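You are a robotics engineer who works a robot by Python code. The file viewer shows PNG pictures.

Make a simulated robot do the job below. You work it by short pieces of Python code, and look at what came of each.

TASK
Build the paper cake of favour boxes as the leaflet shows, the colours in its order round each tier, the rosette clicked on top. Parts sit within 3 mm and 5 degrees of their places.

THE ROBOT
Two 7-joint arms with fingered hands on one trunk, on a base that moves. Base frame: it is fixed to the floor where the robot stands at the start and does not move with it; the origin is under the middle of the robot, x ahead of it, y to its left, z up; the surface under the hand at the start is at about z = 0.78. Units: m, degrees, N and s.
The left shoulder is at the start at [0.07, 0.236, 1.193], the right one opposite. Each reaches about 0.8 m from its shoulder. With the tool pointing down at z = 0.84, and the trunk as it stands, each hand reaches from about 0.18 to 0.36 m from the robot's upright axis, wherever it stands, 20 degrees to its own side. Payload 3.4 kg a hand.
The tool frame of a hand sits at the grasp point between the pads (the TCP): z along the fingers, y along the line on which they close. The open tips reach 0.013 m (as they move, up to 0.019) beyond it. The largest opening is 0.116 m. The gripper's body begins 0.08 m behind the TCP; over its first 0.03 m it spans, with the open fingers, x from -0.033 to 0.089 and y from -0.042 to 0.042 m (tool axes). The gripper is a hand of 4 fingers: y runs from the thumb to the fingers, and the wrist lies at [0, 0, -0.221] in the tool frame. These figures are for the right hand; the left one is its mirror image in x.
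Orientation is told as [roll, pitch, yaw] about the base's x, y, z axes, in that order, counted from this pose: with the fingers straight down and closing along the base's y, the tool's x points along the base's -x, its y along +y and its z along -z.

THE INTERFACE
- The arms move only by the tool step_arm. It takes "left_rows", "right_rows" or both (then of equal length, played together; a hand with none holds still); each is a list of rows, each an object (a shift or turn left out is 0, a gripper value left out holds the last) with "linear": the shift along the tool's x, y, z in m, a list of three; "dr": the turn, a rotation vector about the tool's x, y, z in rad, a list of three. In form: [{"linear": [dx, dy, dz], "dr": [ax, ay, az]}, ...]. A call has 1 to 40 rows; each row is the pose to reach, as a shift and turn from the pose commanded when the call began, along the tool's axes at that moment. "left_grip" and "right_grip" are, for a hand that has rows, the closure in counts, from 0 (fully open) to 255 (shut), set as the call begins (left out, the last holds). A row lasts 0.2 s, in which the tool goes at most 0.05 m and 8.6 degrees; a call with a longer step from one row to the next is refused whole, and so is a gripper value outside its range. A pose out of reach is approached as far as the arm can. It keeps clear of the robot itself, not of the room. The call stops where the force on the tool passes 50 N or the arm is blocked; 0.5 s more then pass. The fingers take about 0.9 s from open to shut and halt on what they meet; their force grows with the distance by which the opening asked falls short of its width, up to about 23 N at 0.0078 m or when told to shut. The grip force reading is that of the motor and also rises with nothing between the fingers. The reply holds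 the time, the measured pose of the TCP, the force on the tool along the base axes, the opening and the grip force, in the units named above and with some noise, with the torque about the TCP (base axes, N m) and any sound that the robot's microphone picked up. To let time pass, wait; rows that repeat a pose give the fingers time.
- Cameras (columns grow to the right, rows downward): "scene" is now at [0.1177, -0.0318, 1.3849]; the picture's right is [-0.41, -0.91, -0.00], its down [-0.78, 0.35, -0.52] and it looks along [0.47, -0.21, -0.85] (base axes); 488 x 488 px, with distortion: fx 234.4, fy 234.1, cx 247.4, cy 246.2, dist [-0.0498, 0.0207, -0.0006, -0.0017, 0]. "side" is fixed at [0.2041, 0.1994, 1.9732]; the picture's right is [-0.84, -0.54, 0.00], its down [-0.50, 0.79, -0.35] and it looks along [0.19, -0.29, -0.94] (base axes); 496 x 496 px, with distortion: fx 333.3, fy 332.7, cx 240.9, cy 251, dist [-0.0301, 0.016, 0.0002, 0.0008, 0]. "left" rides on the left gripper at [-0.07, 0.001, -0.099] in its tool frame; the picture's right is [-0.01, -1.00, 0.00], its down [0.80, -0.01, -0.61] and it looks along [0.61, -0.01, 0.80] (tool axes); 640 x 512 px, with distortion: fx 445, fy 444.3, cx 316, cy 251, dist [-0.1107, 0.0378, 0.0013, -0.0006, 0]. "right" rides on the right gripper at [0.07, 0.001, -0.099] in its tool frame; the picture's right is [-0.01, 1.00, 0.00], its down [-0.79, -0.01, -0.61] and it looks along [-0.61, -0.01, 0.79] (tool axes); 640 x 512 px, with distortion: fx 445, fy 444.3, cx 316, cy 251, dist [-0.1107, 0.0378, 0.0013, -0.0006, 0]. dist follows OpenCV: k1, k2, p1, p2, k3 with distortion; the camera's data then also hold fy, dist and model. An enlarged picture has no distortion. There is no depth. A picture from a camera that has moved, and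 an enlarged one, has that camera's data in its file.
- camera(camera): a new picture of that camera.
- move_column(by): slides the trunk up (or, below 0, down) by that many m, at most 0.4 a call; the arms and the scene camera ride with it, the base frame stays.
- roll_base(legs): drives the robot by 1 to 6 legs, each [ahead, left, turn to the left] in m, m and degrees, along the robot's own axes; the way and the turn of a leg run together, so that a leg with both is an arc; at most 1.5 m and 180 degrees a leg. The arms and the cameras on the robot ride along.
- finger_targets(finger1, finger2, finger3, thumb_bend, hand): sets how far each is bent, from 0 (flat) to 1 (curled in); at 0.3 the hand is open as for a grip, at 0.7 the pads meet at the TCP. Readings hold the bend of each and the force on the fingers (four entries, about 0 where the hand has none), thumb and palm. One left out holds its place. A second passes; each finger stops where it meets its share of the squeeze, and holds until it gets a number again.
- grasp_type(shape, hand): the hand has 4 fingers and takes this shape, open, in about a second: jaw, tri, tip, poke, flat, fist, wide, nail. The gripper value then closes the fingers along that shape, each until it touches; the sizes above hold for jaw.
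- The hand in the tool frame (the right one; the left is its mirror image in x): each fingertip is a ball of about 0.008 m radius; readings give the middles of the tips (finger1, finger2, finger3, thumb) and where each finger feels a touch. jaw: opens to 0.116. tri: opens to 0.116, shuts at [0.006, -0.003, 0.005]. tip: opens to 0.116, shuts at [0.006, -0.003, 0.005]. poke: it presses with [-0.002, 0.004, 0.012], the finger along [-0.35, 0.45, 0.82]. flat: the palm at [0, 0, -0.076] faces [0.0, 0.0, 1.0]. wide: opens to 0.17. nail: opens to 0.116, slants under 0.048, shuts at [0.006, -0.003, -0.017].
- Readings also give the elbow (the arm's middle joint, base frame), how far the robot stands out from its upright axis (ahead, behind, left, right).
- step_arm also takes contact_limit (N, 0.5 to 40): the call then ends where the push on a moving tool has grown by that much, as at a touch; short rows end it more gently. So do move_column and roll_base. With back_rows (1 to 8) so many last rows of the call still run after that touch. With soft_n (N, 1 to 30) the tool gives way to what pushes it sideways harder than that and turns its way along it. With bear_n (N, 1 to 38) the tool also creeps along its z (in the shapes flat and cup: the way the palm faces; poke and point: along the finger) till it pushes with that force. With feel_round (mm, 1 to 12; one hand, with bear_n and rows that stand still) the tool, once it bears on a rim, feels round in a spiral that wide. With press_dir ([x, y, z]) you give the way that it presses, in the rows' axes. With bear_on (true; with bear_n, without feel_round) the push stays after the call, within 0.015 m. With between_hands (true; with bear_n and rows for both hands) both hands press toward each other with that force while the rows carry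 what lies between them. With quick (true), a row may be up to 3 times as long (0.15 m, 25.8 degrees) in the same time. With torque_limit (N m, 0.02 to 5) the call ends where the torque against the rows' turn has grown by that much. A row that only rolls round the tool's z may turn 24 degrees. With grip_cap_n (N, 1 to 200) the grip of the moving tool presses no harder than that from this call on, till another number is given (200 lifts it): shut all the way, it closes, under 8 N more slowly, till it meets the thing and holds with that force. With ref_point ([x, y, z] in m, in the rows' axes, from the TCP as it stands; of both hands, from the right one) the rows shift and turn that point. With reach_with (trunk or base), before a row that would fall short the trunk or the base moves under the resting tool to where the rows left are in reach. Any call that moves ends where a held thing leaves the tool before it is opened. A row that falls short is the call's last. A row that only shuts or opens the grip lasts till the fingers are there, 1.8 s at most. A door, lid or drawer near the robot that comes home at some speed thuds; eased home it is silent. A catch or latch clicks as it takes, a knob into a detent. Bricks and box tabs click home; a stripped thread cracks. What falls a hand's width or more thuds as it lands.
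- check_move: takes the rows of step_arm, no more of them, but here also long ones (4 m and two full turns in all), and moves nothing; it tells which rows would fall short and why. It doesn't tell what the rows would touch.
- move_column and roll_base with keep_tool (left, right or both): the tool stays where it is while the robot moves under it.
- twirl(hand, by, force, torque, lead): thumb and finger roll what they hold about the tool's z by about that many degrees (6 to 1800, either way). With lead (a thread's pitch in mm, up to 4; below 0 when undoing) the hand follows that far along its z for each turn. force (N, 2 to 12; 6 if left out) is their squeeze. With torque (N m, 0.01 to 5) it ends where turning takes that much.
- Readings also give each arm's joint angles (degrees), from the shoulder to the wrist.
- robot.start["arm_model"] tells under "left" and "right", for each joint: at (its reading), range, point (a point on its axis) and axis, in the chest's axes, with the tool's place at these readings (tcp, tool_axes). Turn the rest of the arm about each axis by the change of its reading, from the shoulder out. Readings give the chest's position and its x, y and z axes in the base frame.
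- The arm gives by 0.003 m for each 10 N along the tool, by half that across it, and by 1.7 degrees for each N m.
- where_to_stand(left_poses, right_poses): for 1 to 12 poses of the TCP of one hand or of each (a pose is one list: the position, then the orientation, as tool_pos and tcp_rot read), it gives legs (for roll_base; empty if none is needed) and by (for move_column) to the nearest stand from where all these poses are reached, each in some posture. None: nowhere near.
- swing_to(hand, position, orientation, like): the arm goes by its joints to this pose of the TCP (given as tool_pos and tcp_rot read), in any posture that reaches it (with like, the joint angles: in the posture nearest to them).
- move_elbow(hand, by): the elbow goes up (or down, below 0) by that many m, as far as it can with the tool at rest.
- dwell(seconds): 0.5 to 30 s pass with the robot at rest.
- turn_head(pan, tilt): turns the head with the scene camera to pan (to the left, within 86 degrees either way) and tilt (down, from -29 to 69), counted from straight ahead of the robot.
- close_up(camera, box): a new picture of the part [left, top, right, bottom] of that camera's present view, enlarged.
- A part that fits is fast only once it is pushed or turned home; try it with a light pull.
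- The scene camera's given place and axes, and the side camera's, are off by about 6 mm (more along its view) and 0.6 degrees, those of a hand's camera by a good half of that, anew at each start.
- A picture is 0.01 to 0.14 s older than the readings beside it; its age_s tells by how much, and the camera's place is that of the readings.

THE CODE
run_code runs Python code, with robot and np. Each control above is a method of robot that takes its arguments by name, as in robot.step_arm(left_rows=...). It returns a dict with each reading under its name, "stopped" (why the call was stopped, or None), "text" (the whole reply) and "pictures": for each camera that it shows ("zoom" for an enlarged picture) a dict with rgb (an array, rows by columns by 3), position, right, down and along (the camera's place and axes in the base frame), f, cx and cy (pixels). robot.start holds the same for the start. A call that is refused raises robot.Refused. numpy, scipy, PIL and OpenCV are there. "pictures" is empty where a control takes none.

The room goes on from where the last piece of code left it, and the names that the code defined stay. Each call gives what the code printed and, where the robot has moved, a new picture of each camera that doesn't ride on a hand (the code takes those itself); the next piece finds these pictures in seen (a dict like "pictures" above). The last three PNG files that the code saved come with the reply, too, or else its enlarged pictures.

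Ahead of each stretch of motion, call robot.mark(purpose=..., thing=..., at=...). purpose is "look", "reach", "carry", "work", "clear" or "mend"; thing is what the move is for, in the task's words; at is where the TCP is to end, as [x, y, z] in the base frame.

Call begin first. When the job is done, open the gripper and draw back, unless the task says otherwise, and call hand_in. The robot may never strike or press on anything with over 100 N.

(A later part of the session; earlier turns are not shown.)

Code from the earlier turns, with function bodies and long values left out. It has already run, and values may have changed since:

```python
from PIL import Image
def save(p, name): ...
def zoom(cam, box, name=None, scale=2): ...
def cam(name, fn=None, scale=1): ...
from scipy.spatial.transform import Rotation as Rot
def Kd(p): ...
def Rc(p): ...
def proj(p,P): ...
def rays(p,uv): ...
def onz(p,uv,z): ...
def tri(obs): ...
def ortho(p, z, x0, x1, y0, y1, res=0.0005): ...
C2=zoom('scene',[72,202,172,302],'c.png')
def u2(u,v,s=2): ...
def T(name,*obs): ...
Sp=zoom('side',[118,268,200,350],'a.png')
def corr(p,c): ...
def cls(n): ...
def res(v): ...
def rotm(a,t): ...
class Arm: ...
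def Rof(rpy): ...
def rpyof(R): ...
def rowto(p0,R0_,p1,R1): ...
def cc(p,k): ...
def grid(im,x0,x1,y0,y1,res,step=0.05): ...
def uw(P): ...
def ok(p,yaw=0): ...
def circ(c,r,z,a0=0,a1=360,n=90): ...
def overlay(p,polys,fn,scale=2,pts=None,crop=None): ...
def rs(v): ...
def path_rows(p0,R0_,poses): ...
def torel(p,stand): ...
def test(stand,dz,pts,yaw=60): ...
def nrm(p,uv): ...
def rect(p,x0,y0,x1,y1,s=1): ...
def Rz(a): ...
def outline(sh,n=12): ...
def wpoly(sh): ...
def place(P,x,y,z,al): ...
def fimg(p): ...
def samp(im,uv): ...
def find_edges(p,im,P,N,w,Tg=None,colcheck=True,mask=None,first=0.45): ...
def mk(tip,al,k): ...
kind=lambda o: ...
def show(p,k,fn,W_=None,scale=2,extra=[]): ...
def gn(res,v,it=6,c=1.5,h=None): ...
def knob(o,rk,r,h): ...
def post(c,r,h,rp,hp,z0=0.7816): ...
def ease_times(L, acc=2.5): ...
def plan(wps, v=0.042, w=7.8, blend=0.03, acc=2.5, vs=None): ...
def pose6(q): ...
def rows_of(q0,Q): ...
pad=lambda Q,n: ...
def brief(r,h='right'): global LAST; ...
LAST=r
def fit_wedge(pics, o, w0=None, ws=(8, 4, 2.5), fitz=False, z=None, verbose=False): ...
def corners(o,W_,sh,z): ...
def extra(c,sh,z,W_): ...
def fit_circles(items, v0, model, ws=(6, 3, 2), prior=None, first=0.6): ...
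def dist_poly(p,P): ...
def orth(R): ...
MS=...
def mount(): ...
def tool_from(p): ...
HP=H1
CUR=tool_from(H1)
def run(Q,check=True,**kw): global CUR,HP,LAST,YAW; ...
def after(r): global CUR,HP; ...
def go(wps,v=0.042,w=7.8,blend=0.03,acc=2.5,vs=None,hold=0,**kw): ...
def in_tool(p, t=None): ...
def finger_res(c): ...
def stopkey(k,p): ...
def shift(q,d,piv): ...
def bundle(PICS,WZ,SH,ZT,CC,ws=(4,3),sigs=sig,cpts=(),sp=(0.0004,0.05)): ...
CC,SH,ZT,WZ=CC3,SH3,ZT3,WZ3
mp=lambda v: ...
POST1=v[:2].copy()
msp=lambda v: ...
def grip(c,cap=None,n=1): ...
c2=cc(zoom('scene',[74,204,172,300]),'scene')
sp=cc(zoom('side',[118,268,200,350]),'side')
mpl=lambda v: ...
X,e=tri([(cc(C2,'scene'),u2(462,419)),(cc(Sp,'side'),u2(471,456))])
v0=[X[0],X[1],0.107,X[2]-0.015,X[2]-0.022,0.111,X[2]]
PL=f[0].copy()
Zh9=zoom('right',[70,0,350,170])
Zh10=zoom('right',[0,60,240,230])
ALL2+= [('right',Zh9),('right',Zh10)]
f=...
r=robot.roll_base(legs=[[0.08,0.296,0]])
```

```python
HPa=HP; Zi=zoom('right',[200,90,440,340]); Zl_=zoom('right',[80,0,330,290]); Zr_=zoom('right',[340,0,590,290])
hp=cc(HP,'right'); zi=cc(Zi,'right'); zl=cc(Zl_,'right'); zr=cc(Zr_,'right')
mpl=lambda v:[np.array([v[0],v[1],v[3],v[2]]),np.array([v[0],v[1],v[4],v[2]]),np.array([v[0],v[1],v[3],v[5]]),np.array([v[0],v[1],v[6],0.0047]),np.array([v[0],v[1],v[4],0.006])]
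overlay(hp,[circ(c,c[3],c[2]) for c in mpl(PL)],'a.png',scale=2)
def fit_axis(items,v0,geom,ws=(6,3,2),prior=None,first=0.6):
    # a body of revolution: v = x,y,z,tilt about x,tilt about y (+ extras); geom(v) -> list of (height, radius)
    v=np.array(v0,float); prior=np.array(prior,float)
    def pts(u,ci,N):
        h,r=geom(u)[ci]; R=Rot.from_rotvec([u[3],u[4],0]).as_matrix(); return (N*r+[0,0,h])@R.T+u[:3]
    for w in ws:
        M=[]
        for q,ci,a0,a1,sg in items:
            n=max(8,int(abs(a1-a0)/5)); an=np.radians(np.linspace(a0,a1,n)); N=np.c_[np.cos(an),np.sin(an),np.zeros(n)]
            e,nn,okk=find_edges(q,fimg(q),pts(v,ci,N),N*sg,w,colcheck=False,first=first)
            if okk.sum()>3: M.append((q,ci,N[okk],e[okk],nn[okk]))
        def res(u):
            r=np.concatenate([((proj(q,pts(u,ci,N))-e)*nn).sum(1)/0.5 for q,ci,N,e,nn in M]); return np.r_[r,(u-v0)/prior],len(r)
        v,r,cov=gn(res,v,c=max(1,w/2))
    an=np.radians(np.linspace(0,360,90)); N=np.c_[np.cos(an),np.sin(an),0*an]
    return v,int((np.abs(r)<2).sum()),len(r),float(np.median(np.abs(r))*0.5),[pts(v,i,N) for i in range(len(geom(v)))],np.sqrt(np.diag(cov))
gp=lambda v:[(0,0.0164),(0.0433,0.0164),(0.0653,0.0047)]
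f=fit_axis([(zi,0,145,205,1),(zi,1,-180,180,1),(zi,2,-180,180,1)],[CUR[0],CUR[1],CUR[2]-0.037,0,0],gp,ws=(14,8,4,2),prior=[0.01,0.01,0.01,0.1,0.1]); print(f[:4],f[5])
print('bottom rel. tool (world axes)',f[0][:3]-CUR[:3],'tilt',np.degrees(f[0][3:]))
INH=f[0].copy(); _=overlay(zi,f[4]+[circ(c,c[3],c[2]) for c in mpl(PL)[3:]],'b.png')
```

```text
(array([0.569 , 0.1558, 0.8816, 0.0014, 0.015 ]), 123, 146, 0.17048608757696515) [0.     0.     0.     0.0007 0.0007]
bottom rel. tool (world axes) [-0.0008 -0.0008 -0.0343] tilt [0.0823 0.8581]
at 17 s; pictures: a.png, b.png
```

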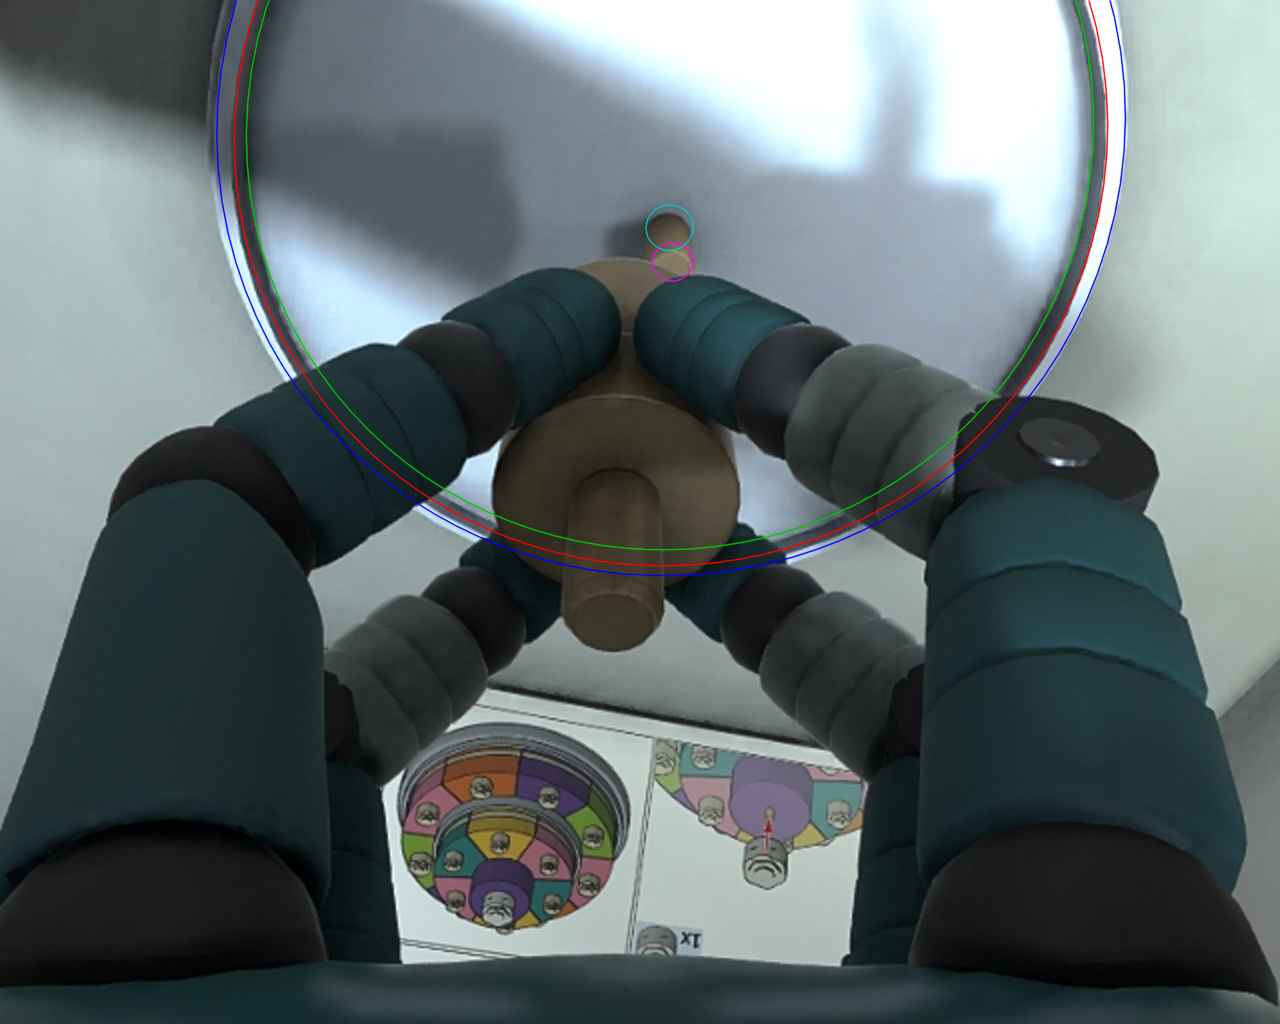

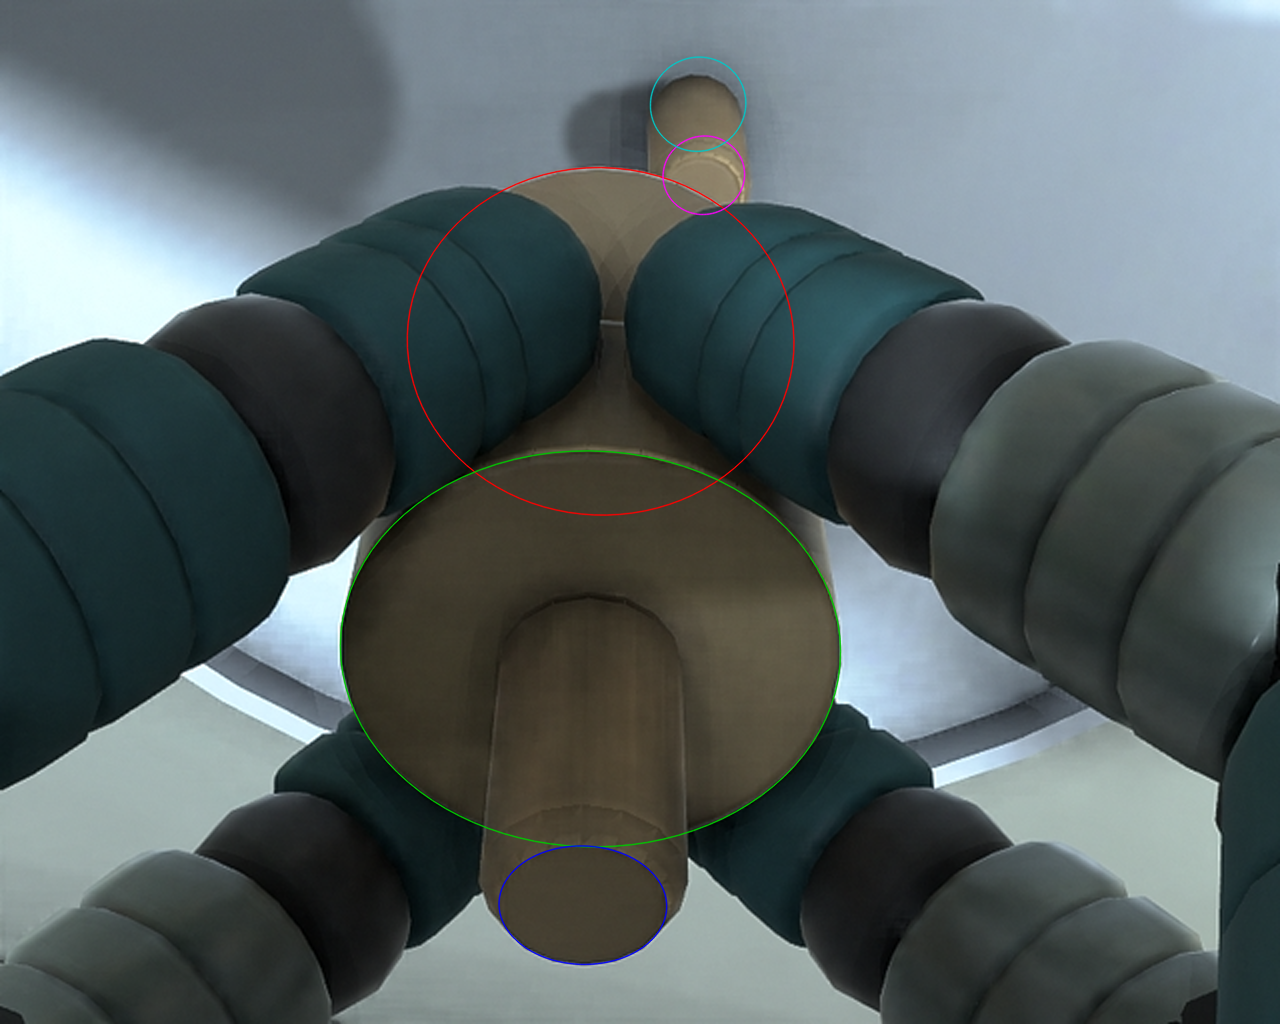

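```python
v0=PL.copy(); v0[:2]+=[0.002,-0.0003]
it=[(zl,0,-118,-50,-1),(zl,1,-118,-50,1),(zl,2,-118,-50,1),(zr,0,45,110,-1),(zr,1,45,110,1),(zr,2,45,110,1),
    (zi,0,-33,-25,-1),(zi,1,-33,-25,1),(zi,2,-33,-25,1),(zi,0,8,17,-1),(zi,1,8,17,1),(zi,2,8,17,1),(zi,4,110,240,1),(zi,3,100,230,1)]
f=fit_circles(it,v0,mpl,ws=(6,4,3,2),first=0.9,prior=[0.01,0.01,0.00002,0.01,0.01,0.01,0.01]); print(f[:4])
PLh=f[0].copy()
overlay(zl,[circ(c,c[3],c[2],n=200) for c in mpl(PLh)],'a.png',scale=1.5); overlay(zr,[circ(c,c[3],c[2],n=200) for c in mpl(PLh)],'b.png',scale=1.5); _=overlay(zi,[circ(c,c[3],c[2],n=200) for c in mpl(PLh)],'c.png',scale=1.5)
```

```text
(array([0.5804, 0.1651, 0.107 , 0.8065, 0.7986, 0.1111, 0.8214]), 92, 102, 0.24959730951264847)
at 17 s; pictures: a.png, b.png, c.png
```

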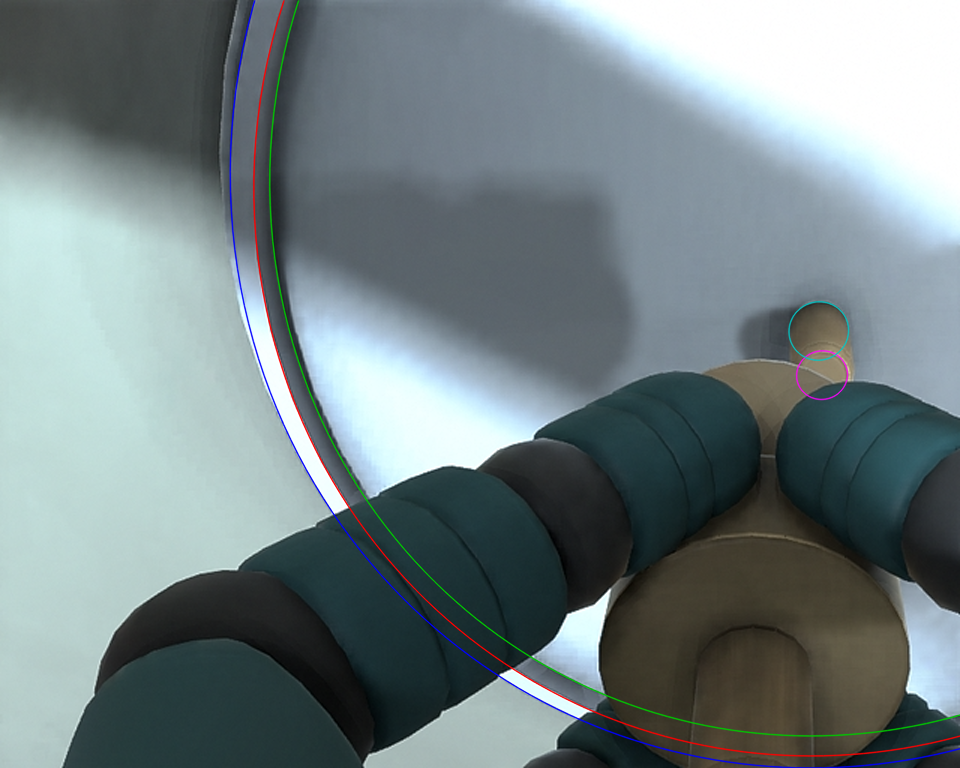

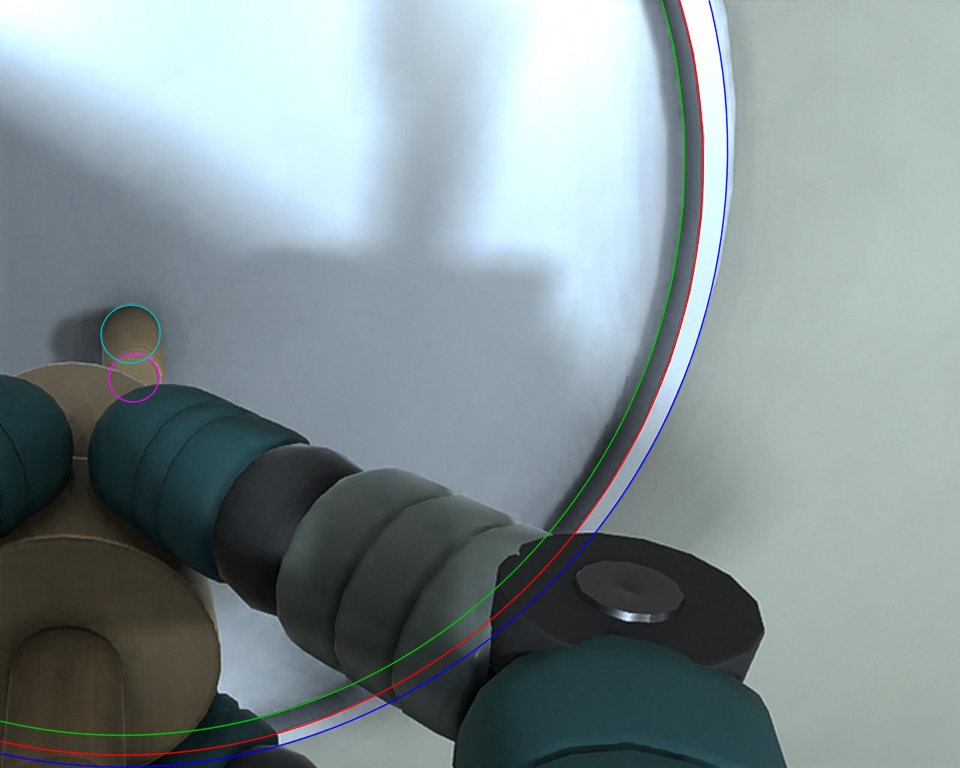

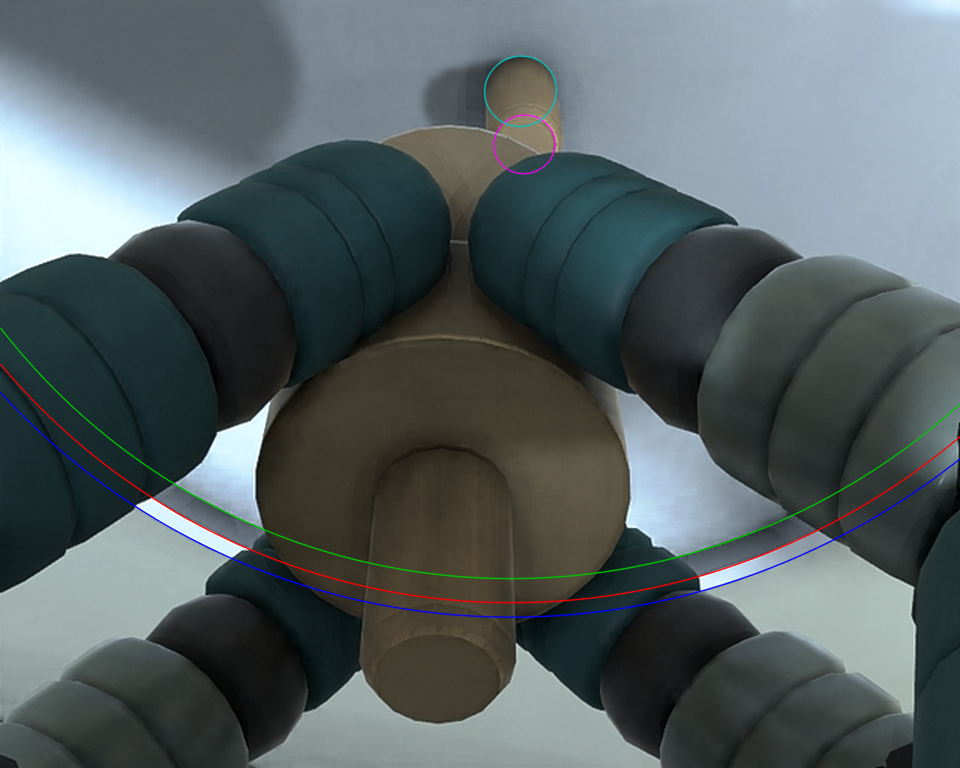

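```python
def Rq(q): return Rof([q[4],q[5],q[3]])
HOLD=Rq(CUR).T@(INH[:3]-CUR[:3])
def tcp_for(P,ori,hold): return np.r_[np.array(P)-Rof([ori[1],ori[2],ori[0]])@hold,ori]
ori=[-5,-0.3,-0.3]
r=go([tcp_for([*PLh[:2],0.862],ori,HOLD),tcp_for([*PLh[:2],0.828],ori,HOLD)],v=0.018,blend=0.015)
print('post bottom',CUR[:3]+Rq(CUR)@HOLD)
hp=cc(HP,'right'); _=overlay(hp,[circ(c,c[3],c[2],n=200) for c in mpl(PLh)],'a.png',scale=2)
Zs_=zoom('scene',[205,195,255,250],'b.png')
```

```text
t 18.6 stop None pos [0.5792, 0.1661, 0.8613] rot [0.1, -0.4, -5.0] F [0.3, 0.5, -0.7] T [-0.01, -0.01, 0.0] w 0.01 gf 11.7
   q [64.1, 32.1, -74.9, 88.6, 67.8, -89.8, -31.6] elbow [0.3725, -0.0632, 1.0957] chest [0.0821, 0.2965, 1.1944] ff [15.0, 13.6, 16.2, 0.0, 13.4, 0.0]
   >> right joints allow a turn about the tool's z of: [230.0, -140.0]
   rows 6 err mm [-1.6 -0.6 -2. ] deg [ 0.08  0.23 -0.13]
post bottom [0.5788 0.1647 0.826 ]
at 19 s; pictures: scene, side, a.png, b.png
```

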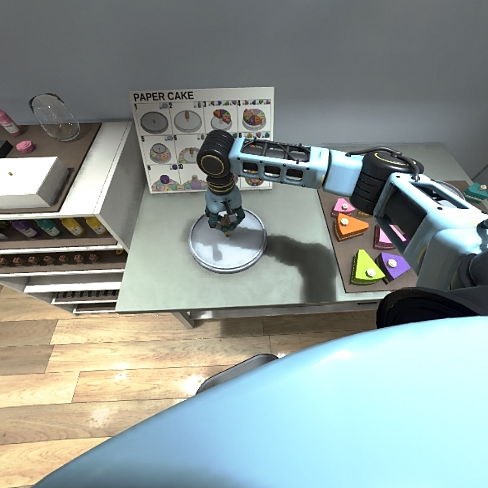

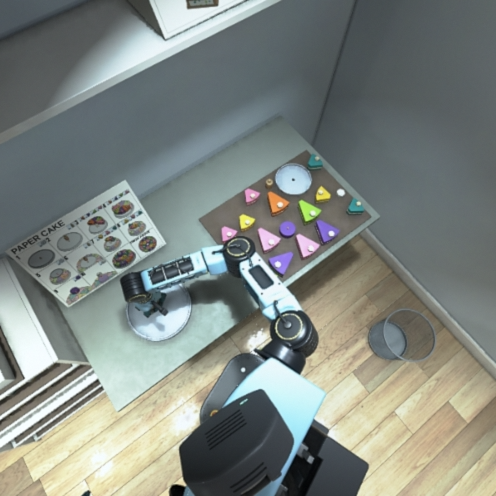

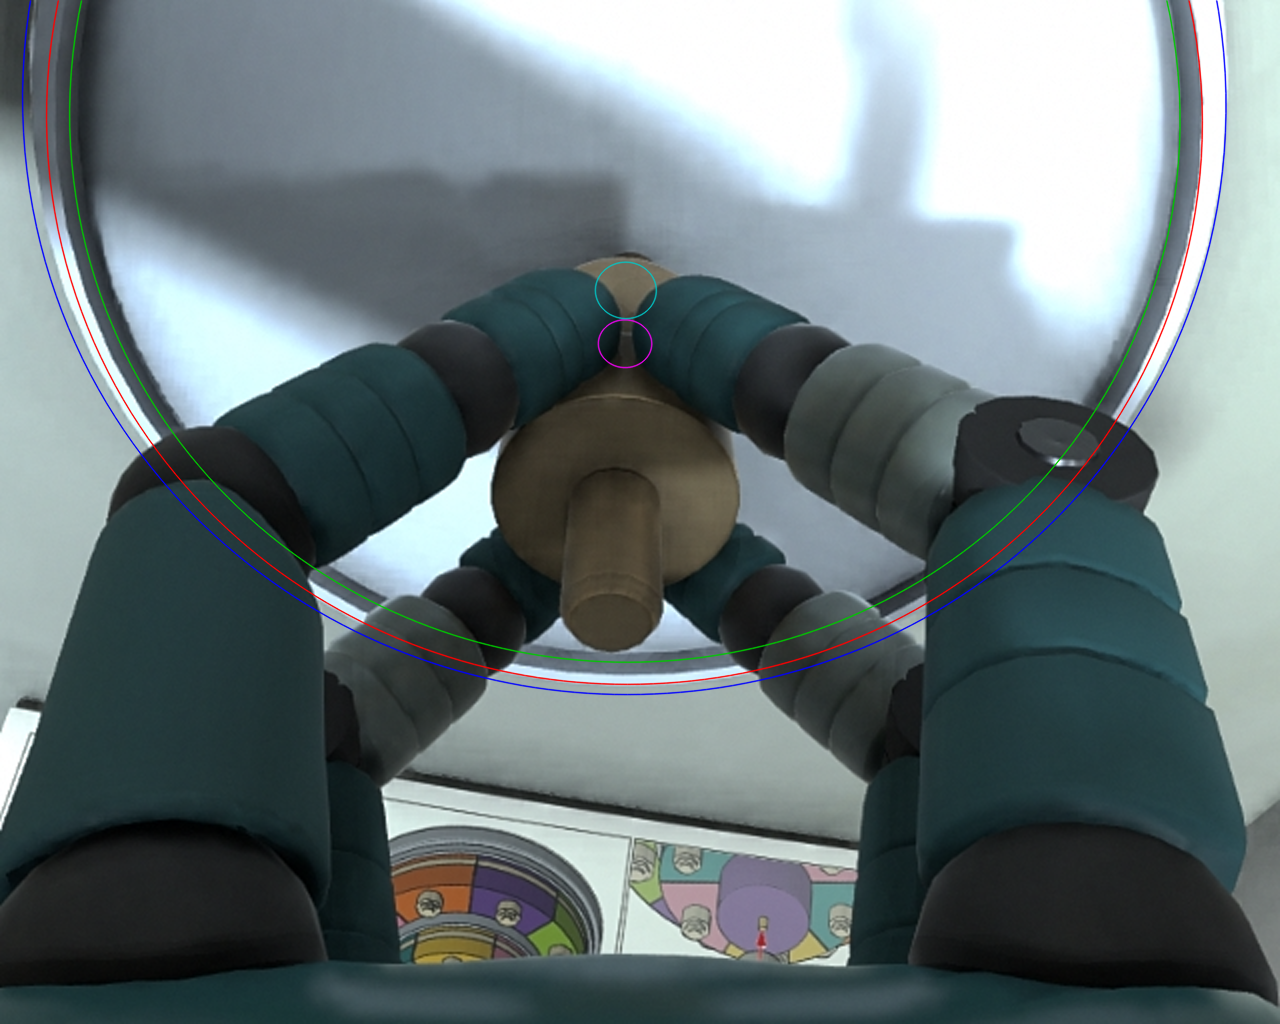

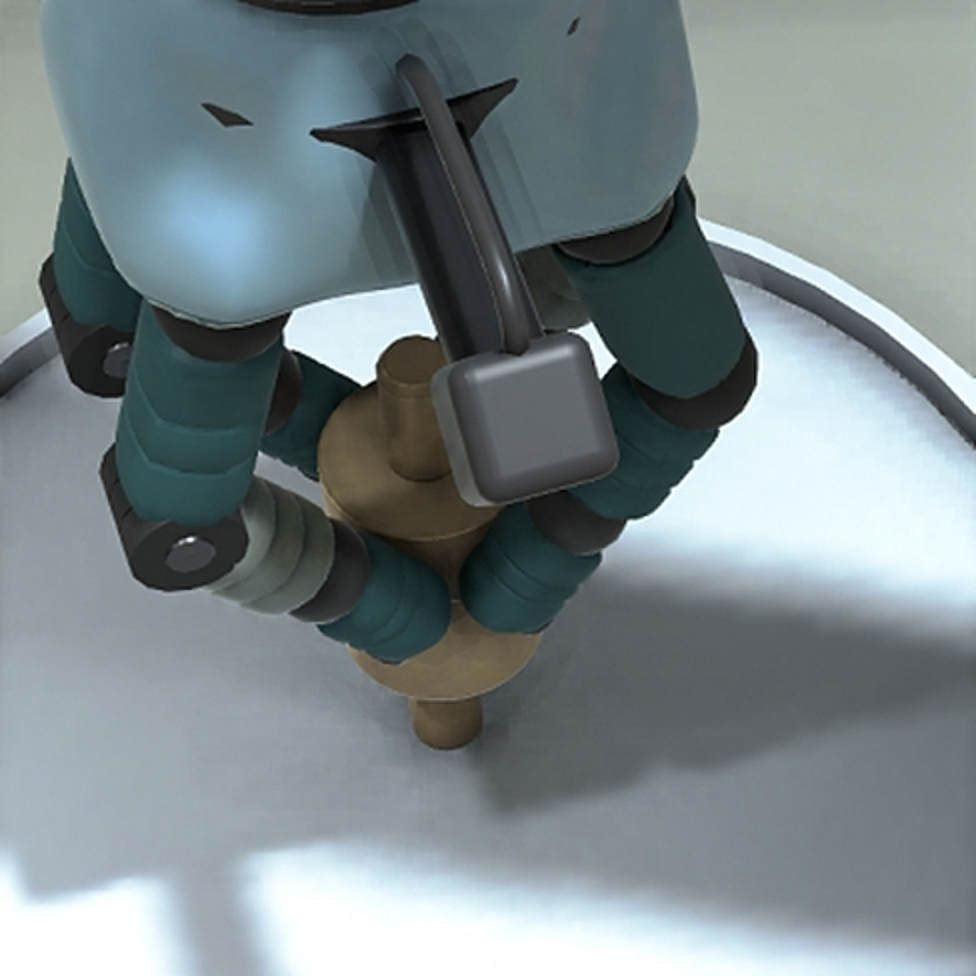

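```python
HPb=HP; Zi2=zoom('right',[150,110,480,370]); Zl2=zoom('right',[0,0,260,240]); Zr2=zoom('right',[380,0,640,240])
zi=cc(Zi2,'right'); zl=cc(Zl2,'right'); zr=cc(Zr2,'right')
v0=PLh.copy(); v0[:2]+=[-0.002,0.0005]
it=[(zl,0,-112,-68,-1),(zl,1,-112,-68,1),(zl,2,-112,-68,1),(zr,0,58,102,-1),(zr,1,58,102,1),(zr,2,58,102,1),
    (zi,0,-16,-11,-1),(zi,1,-16,-11,1),(zi,2,-16,-11,1),(zi,0,0,8,-1),(zi,1,0,8,1),(zi,2,0,8,1),(zi,4,150,200,1)]
f=fit_circles(it,v0,mpl,ws=(6,4,3,2),first=0.9,prior=[0.01,0.01,0.00002,0.01,0.01,0.01,0.00001]); print(f[:4])
PLb=f[0].copy()
g=fit_axis([(zi,0,145,205,1),(zi,1,-180,180,1),(zi,2,-180,180,1)],[*(CUR[:3]+Rq(CUR)@HOLD),0,0],gp,ws=(6,4,2),prior=[0.01,0.01,0.01,0.1,0.1]); print(g[:4],np.degrees(g[0][3:]))
print('post - plate',(g[0][:2]-PLb[:2])*1000)
_=overlay(zi,[circ(c,c[3],c[2],n=200) for c in mpl(PLb)]+g[4],'a.png',scale=2)
print(CUR, LAST['right_tool_pos'], HP['age_s'])
# the scene camera's view of the same
zs=cc(Zs_,'scene'); _=overlay(zs,[circ(c,c[3],c[2],n=200) for c in mpl(PLb)]+g[4],'b.png',scale=2)
```

```text
(array([0.5806, 0.1666, 0.107 , 0.8033, 0.7954, 0.111 , 0.8214]), 75, 88, 0.3551343528023278)
(array([0.5788, 0.1647, 0.826 , 0.0087, 0.0053]), 136, 153, 0.15332743624338738) [0.4971 0.3031]
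post - plate [-1.7648 -1.8902]
[ 0.5793  0.1654  0.8602 -4.9237 -0.073  -0.4347] [0.5792, 0.1661, 0.8613] 0.04
at 19 s; pictures: a.png, b.png
```

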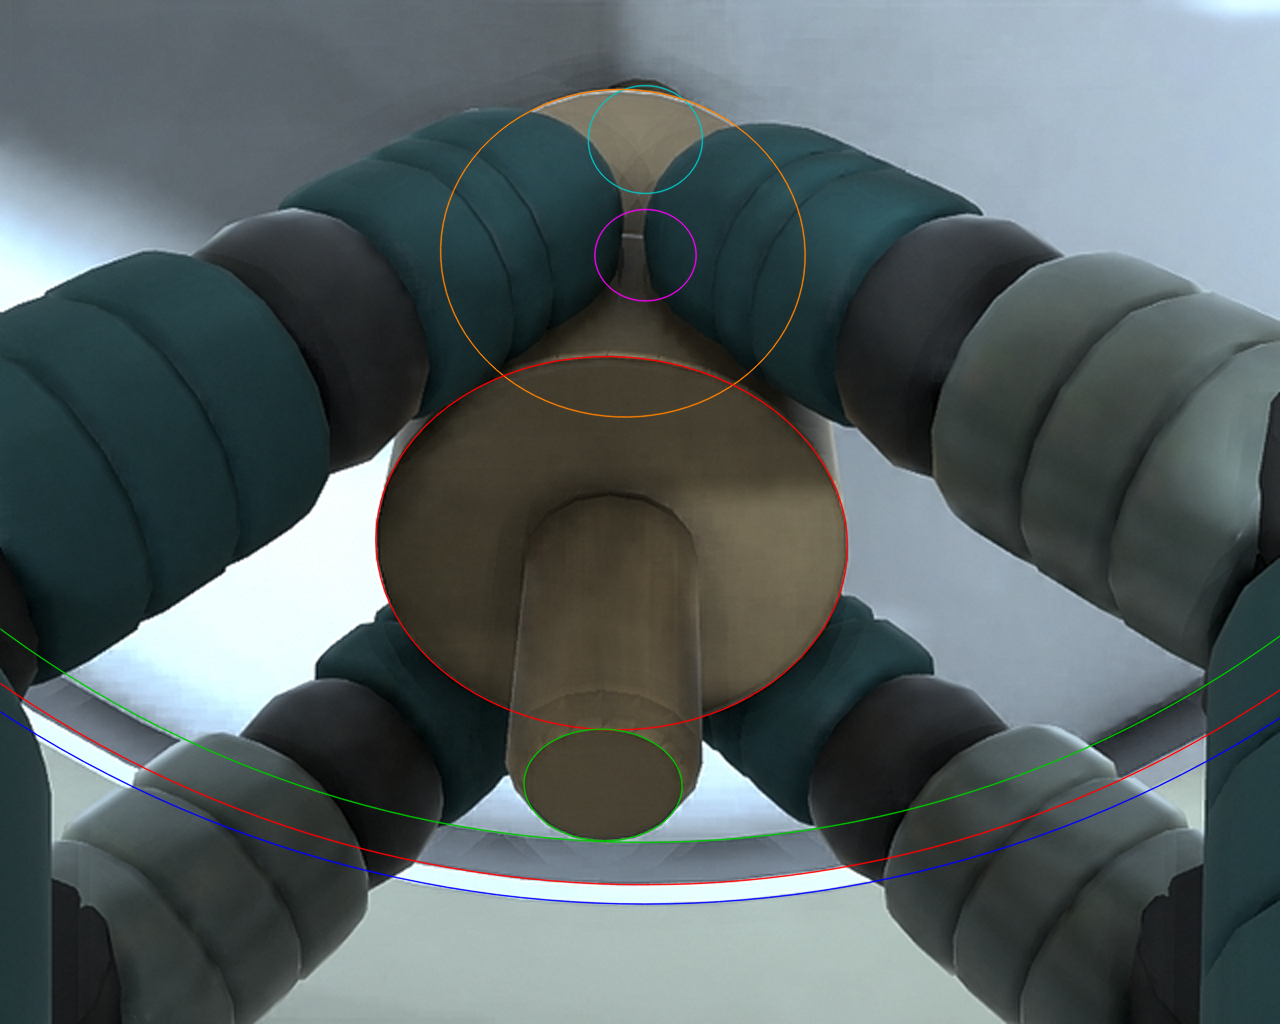

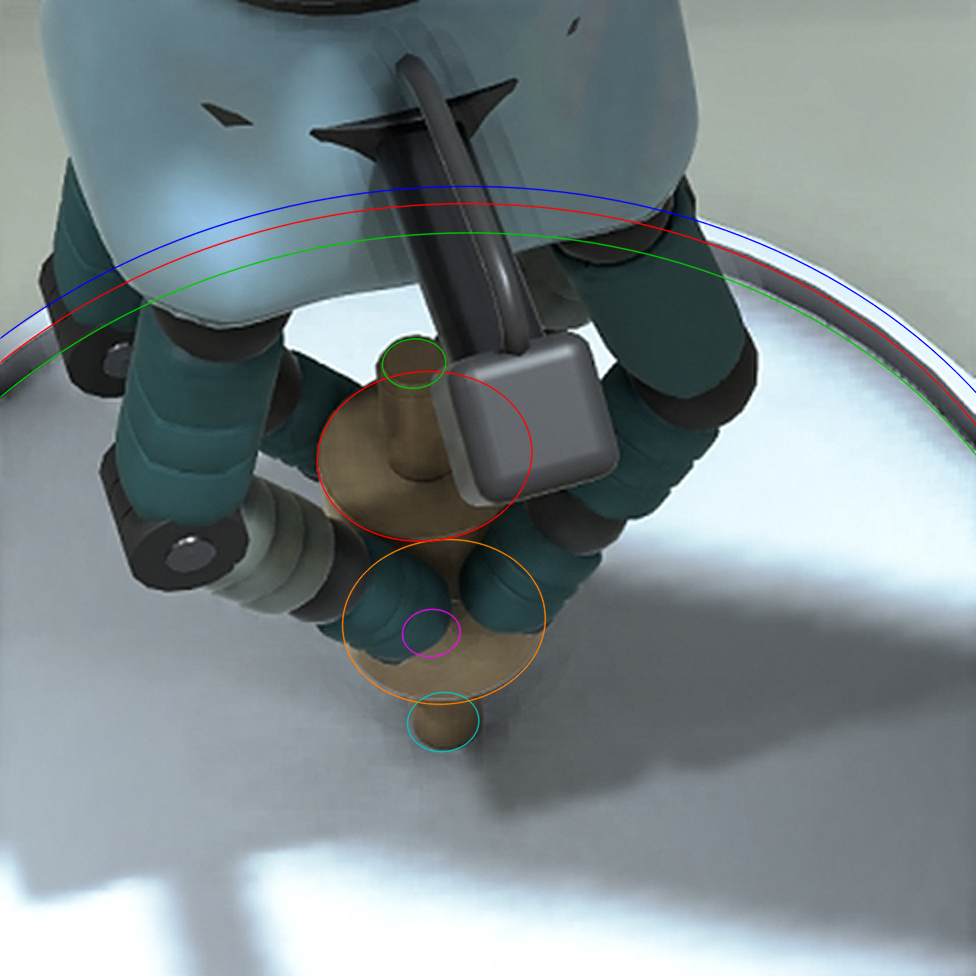

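```python
for t,R,p in MS[-6:]:
    q=tool_from(p); print(np.round((t-q[:3])*1000,1),np.round(rpyof(R)[:2]-q[4:],2),q)
t1=CUR.copy(); t1[:3]+=[0.0013,0.0017,-0.002]; t1[4:]-=[0.2,0.1]*np.array([0,0])
t2=t1.copy(); t2[2]=CUR[2]-0.034
Q=np.array([t1+(t2-t1)*s for s in [0,0.08,0.17,0.27,0.4,0.55,0.7,0.82,0.92,1]])
r=run(Q,contact_limit=5)
hp=cc(HP,'right'); save(HP,'a.png'); Zs_=zoom('scene',[205,195,255,250],'b.png')
```

```text
[-1.4 -0.3  0.4] [-0.04 -0.08] [ 0.2331 -0.5269  0.877  -4.8542 -0.1584 -0.1233]
[-0.3  0.9  0.5] [0.02 0.  ] [ 0.2273 -0.5258  0.8254 -5.3768 -0.1181  0.0979]
[-0.3  0.9  0.6] [0.04 0.01] [ 0.2273 -0.5259  0.8253 -5.3536 -0.1447  0.0888]
[-0.4  1.8 -0.4] [ 0.02 -0.06] [ 0.489  -0.1396  0.9162 -4.9185 -0.1195  0.063 ]
[-0.1  0.  -0.9] [ 0.17 -0.  ] [ 0.5698  0.1567  0.9159 -5.019  -0.3679  0.1007]
[-0.1  0.7  1.1] [0.17 0.03] [ 0.5793  0.1654  0.8602 -4.9237 -0.073  -0.4347]
t 21.5 stop stopped in row 10 (right hand): the force on the tool changed by as much as was asked; the commanded pose now lies on the row's line, as far along as the tool got pos [0.5811, 0.1665, 0.8308] rot [0.1, -0.5, -5.0] F [-0.9, -0.1, 1.6] T [-0.05, 0.0, -0.04] w 0.0101 gf 12.1
   q [61.6, 30.6, -76.1, 85.3, 65.5, -86.4, -32.7] elbow [0.3722, -0.0585, 1.0822] chest [0.0826, 0.2972, 1.1941] ff [16.4, 14.3, 16.9, 0.0, 13.9, 0.0]
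   >> right joints allow a turn about the tool's z of: [240.0, -140.0]
   >> stopped in row 10 (right hand): the force on the tool changed by as much as was asked; the commanded pose now lies on the row's line, as far along as the tool got
   rows 10 err mm [ 0.1 -1.8  4.7] deg [ 0.06  0.01 -0.02]
at 21 s; pictures: scene, side, a.png, b.png
```

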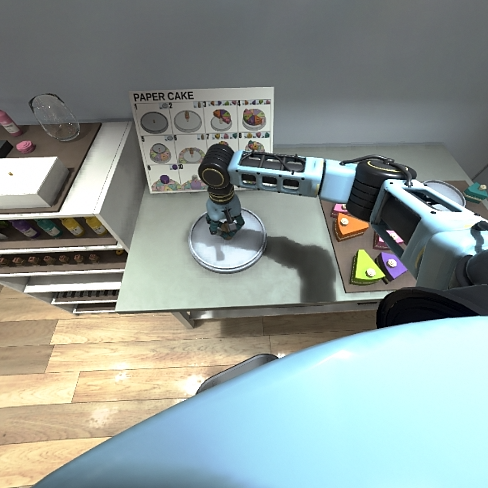

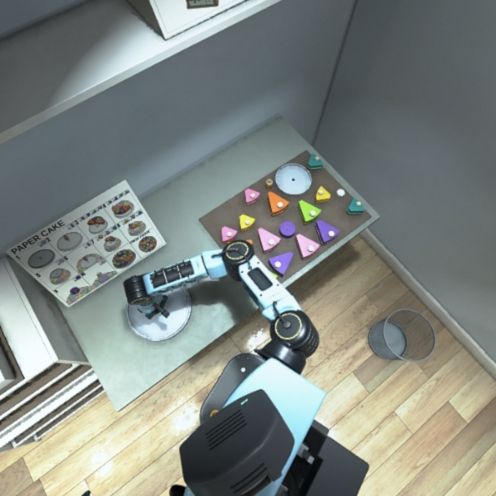

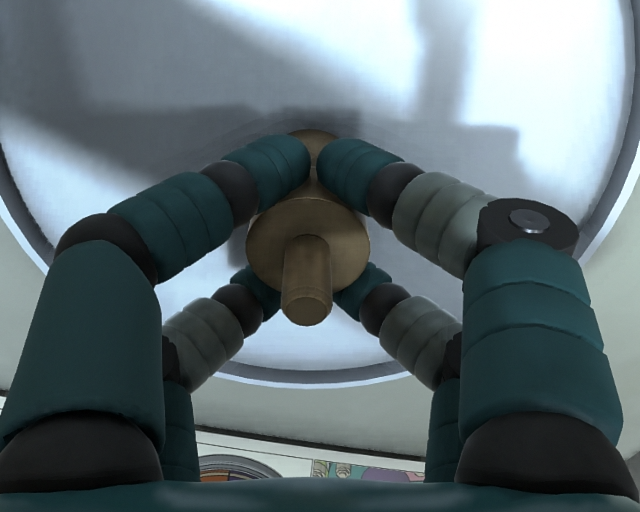

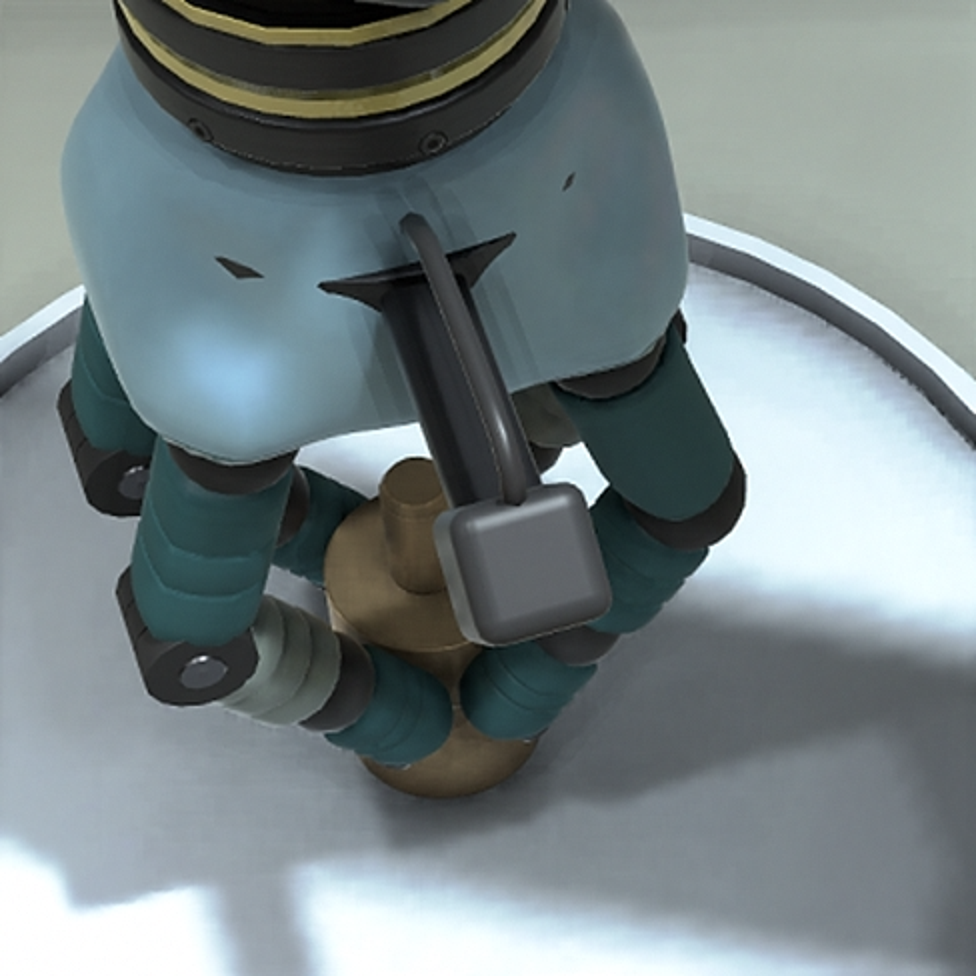

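```python
HPc=HP; Zi3=zoom('right',[150,110,480,400]); Zl3=zoom('right',[0,100,200,300]); Zr3=zoom('right',[440,0,640,300])
zi=cc(Zi3,'right'); zl=cc(Zl3,'right'); zr=cc(Zr3,'right')
g=fit_axis([(zi,0,145,205,1),(zi,1,-180,180,1),(zi,2,-180,180,1)],[*(CUR[:3]+Rq(CUR)@HOLD),0,0],gp,ws=(6,4,2),prior=[0.01,0.01,0.01,0.1,0.1]); print(g[:4],np.degrees(g[0][3:]))
v0=PLb.copy(); v0[:2]=g[0][:2]; v0[3:5]+=0.001
it=[(zl,0,-72,-55,-1),(zl,1,-72,-55,1),(zl,2,-72,-55,1),(zr,0,48,90,-1),(zr,1,48,90,1),(zr,2,48,80,1),(zi,0,-22,15,-1),(zi,1,-22,15,1),(zi,2,-22,15,1)]
f=fit_circles(it,v0,mpl,ws=(6,4,3,2),first=0.9,prior=[0.01,0.01,0.00002,0.01,0.01,0.01,0.00001]); print(f[:4]); PLc=f[0].copy()
_=overlay(cc(HP,'right'),[circ(c,c[3],c[2],n=200) for c in mpl(PLc)]+g[4],'a.png',scale=2)
if abs(g[0][2]-PLc[4])<0.002:
    robot.mark(purpose='clear',thing='big centre post',at=[0.56,0.12,0.91])
    Q=plan([CUR,[CUR[0],CUR[1],0.895,-5],[0.55,0.09,0.915,-10]],vs=[0.03,0.04],blend=0.02)
    r=run(np.vstack([[CUR]*2,Q]),right_grip=170)
    r=robot.grasp_type(shape='tri',hand='right'); after(r); print(r['right_fingertips'],r['right_bend']); save(HP,'b.png')
```

```text
(array([0.5802, 0.1644, 0.7969, 0.0016, 0.0034]), 133, 150, 0.1490164718487637) [0.0899 0.1934]
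(array([0.579 , 0.1642, 0.107 , 0.8057, 0.7977, 0.111 , 0.8214]), 43, 43, 0.1659784389331477)
t 24.4 stop None pos [0.55, 0.0913, 0.9147] rot [-0.1, 0.3, -9.8] F [-0.1, -0.7, 0.0] T [0.04, 0.03, 0.02] w 0.04 gf 0.0
   q [63.7, 48.0, -68.0, 103.1, 73.5, -95.6, -29.3] elbow [0.3342, -0.127, 1.115] chest [0.0829, 0.2968, 1.1942] ff [0.0, 0.0, 0.1, 0.1, 0.0, 0.0]
   >> right joints allow a turn about the tool's z of: [210.0, -140.0]
   rows 9 err mm [-0.6  0.9 -1.8] deg [ 0.16 -0.14  0.25]
t 25.3 stop None pos [0.5478, 0.0911, 0.9136] rot [-0.2, 0.3, -9.9] F [0.0, 0.5, -0.4] T [0.01, -0.01, -0.02] w 0.1157 gf 0.1
   q [63.8, 47.9, -68.0, 103.0, 73.6, -95.8, -29.2] elbow [0.3364, -0.1289, 1.1137] chest [0.0829, 0.2968, 1.1942] ff [0.0, 0.1, 0.0, 0.0, 0.0, 0.1]
[[0.0181, 0.0639, 0.005], [-0.0188, 0.0652, 0.0048], [-0.0187, -0.065, 0.0054], [0.0174, -0.0647, 0.0049]] [0.31, 0.31, 0.31, 0.3]
at 25 s; pictures: scene, side, a.png, b.png
```

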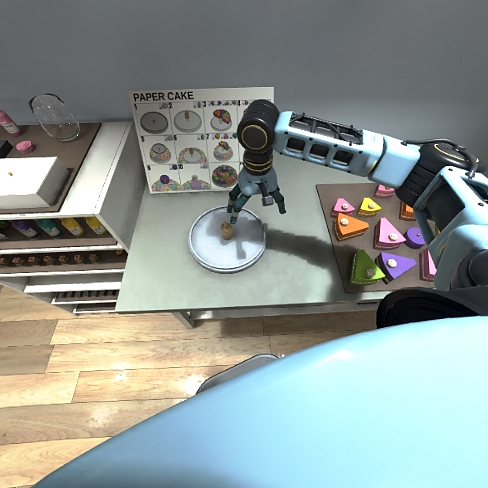

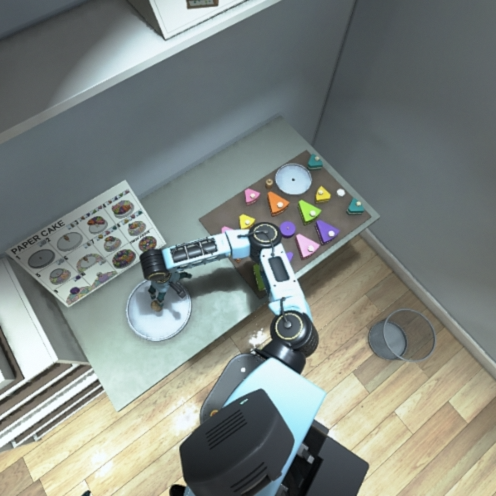

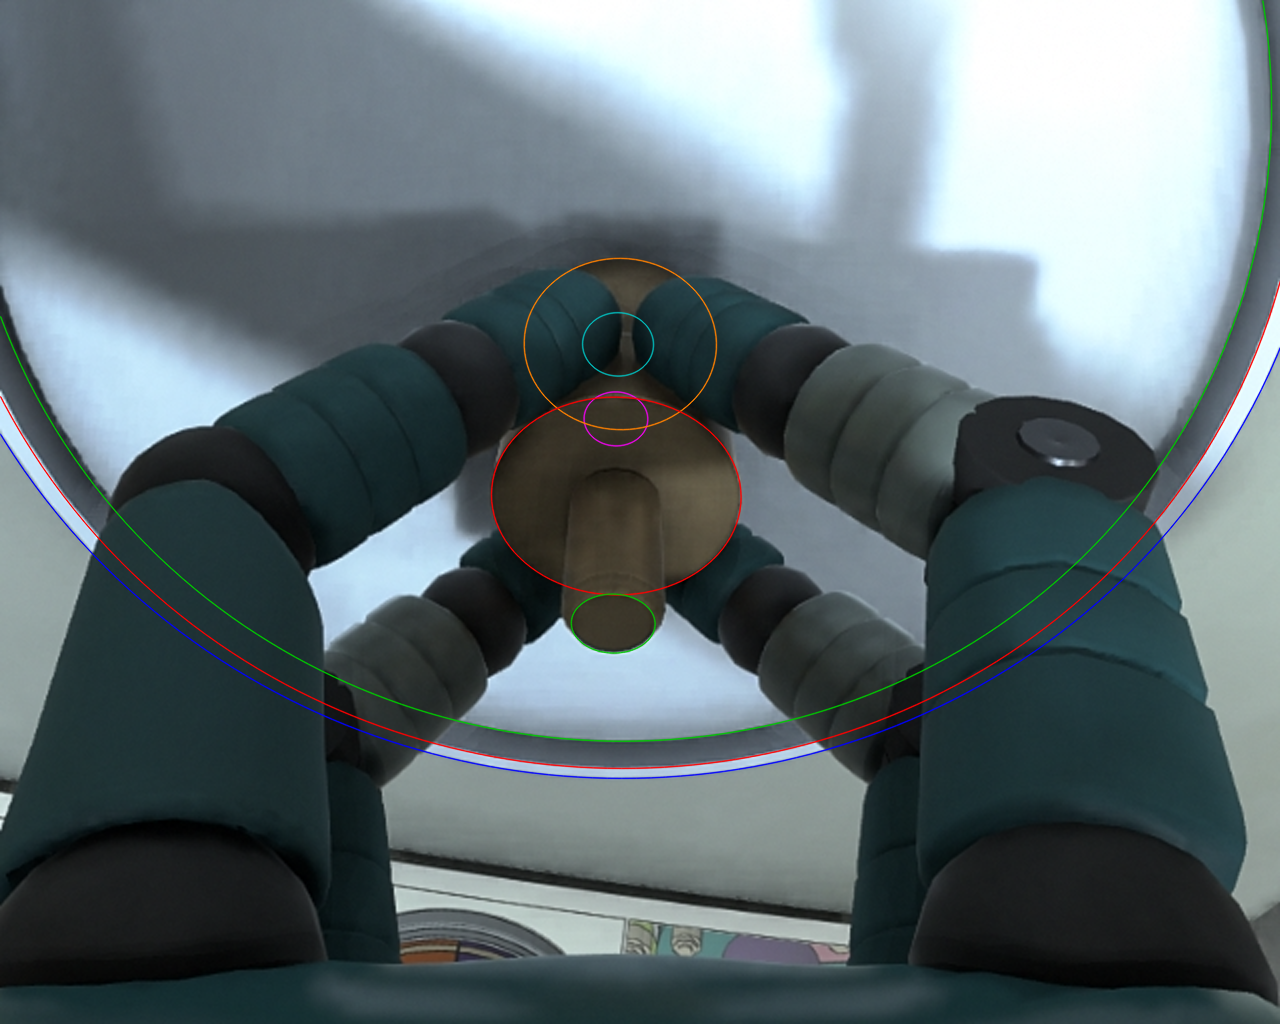

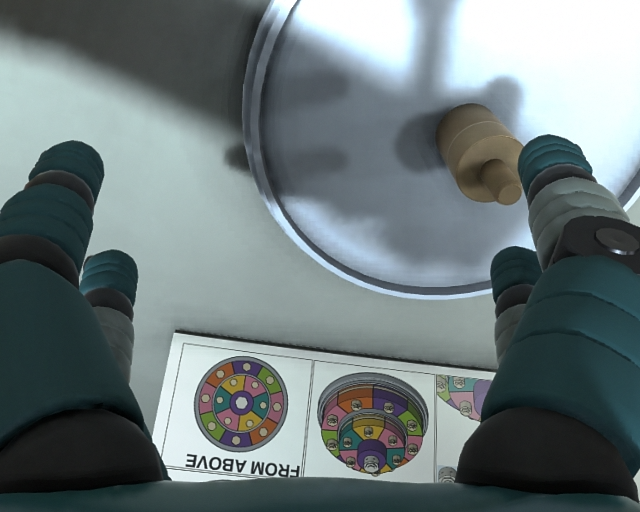

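```python
Zlf=zoom('right',[170,330,440,485]); Image.fromarray(np.asarray(Zlf['rgb']).astype(np.uint8)[::-1,::-1]).resize((1280,1024),Image.BICUBIC).save('c.png')
Zd=zoom('right',[230,0,640,320]); zd=cc(Zd,'right'); HPd=HP
it=[(zd,0,-130,-15,-1),(zd,1,-130,-15,1),(zd,2,-130,-15,1)]
f=fit_circles(it,PLc,mpl,ws=(8,6,4,3,2),first=0.9,prior=[0.01,0.01,0.00002,0.01,0.01,0.01,0.00001]); print('plate',f[:4])
g=fit_axis([(zd,0,150,300,1),(zd,1,110,360,1),(zd,2,-180,180,1)],[f[0][0],f[0][1],f[0][4],0,0],gp,ws=(6,4,2),prior=[0.01,0.01,0.01,0.001,0.001]); print('post',g[:4])
_=overlay(zd,[circ(c,c[3],c[2],n=200) for c in mpl(f[0])[:3]]+g[4],'b.png',scale=1.5)
for t,R,p in MS[-3:]: print(t,tool_from(p))
KN={'B':0.090,'s':0.055}
def knobpos(o,w=None):
    w=WZ[o] if w is None else w; return np.array(w[:2])+KN[kind(o)]*np.array([np.cos(np.radians(w[2])),np.sin(np.radians(w[2]))])
k=knobpos('O1'); psi=WZ['O1'][2]-90
robot.mark(purpose='reach',thing='orange wedge box',at=[*k,0.843])
ori=[psi,0,0]; PIN=np.array([0.012,0,0.005])
r=go([tcp_for([*k,0.905],ori,PIN),tcp_for([*k,0.868],ori,PIN)],right_grip=165,vs=[0.042,0.025]); print(r['right_fingertips'],r['right_bend'])
show(HP,'right','a.png',scale=2)
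```

```text
plate (array([0.58  , 0.1652, 0.107 , 0.8043, 0.7964, 0.111 , 0.8214]), 66, 72, 0.1704121026062294)
post (array([ 0.5805,  0.1657,  0.7961,  0.0003, -0.0006]), 127, 151, 0.1439355046184327)
[0.5811 0.1665 0.8308] [ 0.5807  0.1653  0.831  -4.8644 -0.0677 -0.4534]
[0.55   0.0913 0.9147] [ 0.5494  0.0909  0.9132 -9.8402 -0.1406  0.2535]
[0.5478 0.0911 0.9136] [ 0.5495  0.0902  0.9134 -9.8686 -0.1571  0.2995]
t 28.4 stop None pos [0.4705, -0.1554, 0.8719] rot [0.0, 0.0, -28.4] F [0.3, 0.4, 0.3] T [-0.02, 0.0, 0.02] w 0.0409 gf 0.0
   q [47.6, 88.1, -64.4, 105.0, 84.3, -74.1, -44.4] elbow [0.182, -0.2145, 1.1796] chest [0.0815, 0.2947, 1.1947] ff [0.0, 0.1, 0.1, 0.1, 0.0, 0.0]
   >> right joints allow a turn about the tool's z of: [210.0, -120.0]
   rows 10 err mm [-0.5  2.8 -0.9] deg [0.02 0.03 0.09]
[[0.0185, 0.0275, 0.0047], [-0.019, 0.0279, 0.0056], [-0.0195, -0.0287, 0.0054], [0.0186, -0.028, 0.0044]] [0.56, 0.56, 0.56, 0.56]
at 28 s; pictures: scene, side, c.png, b.png, a.png
```

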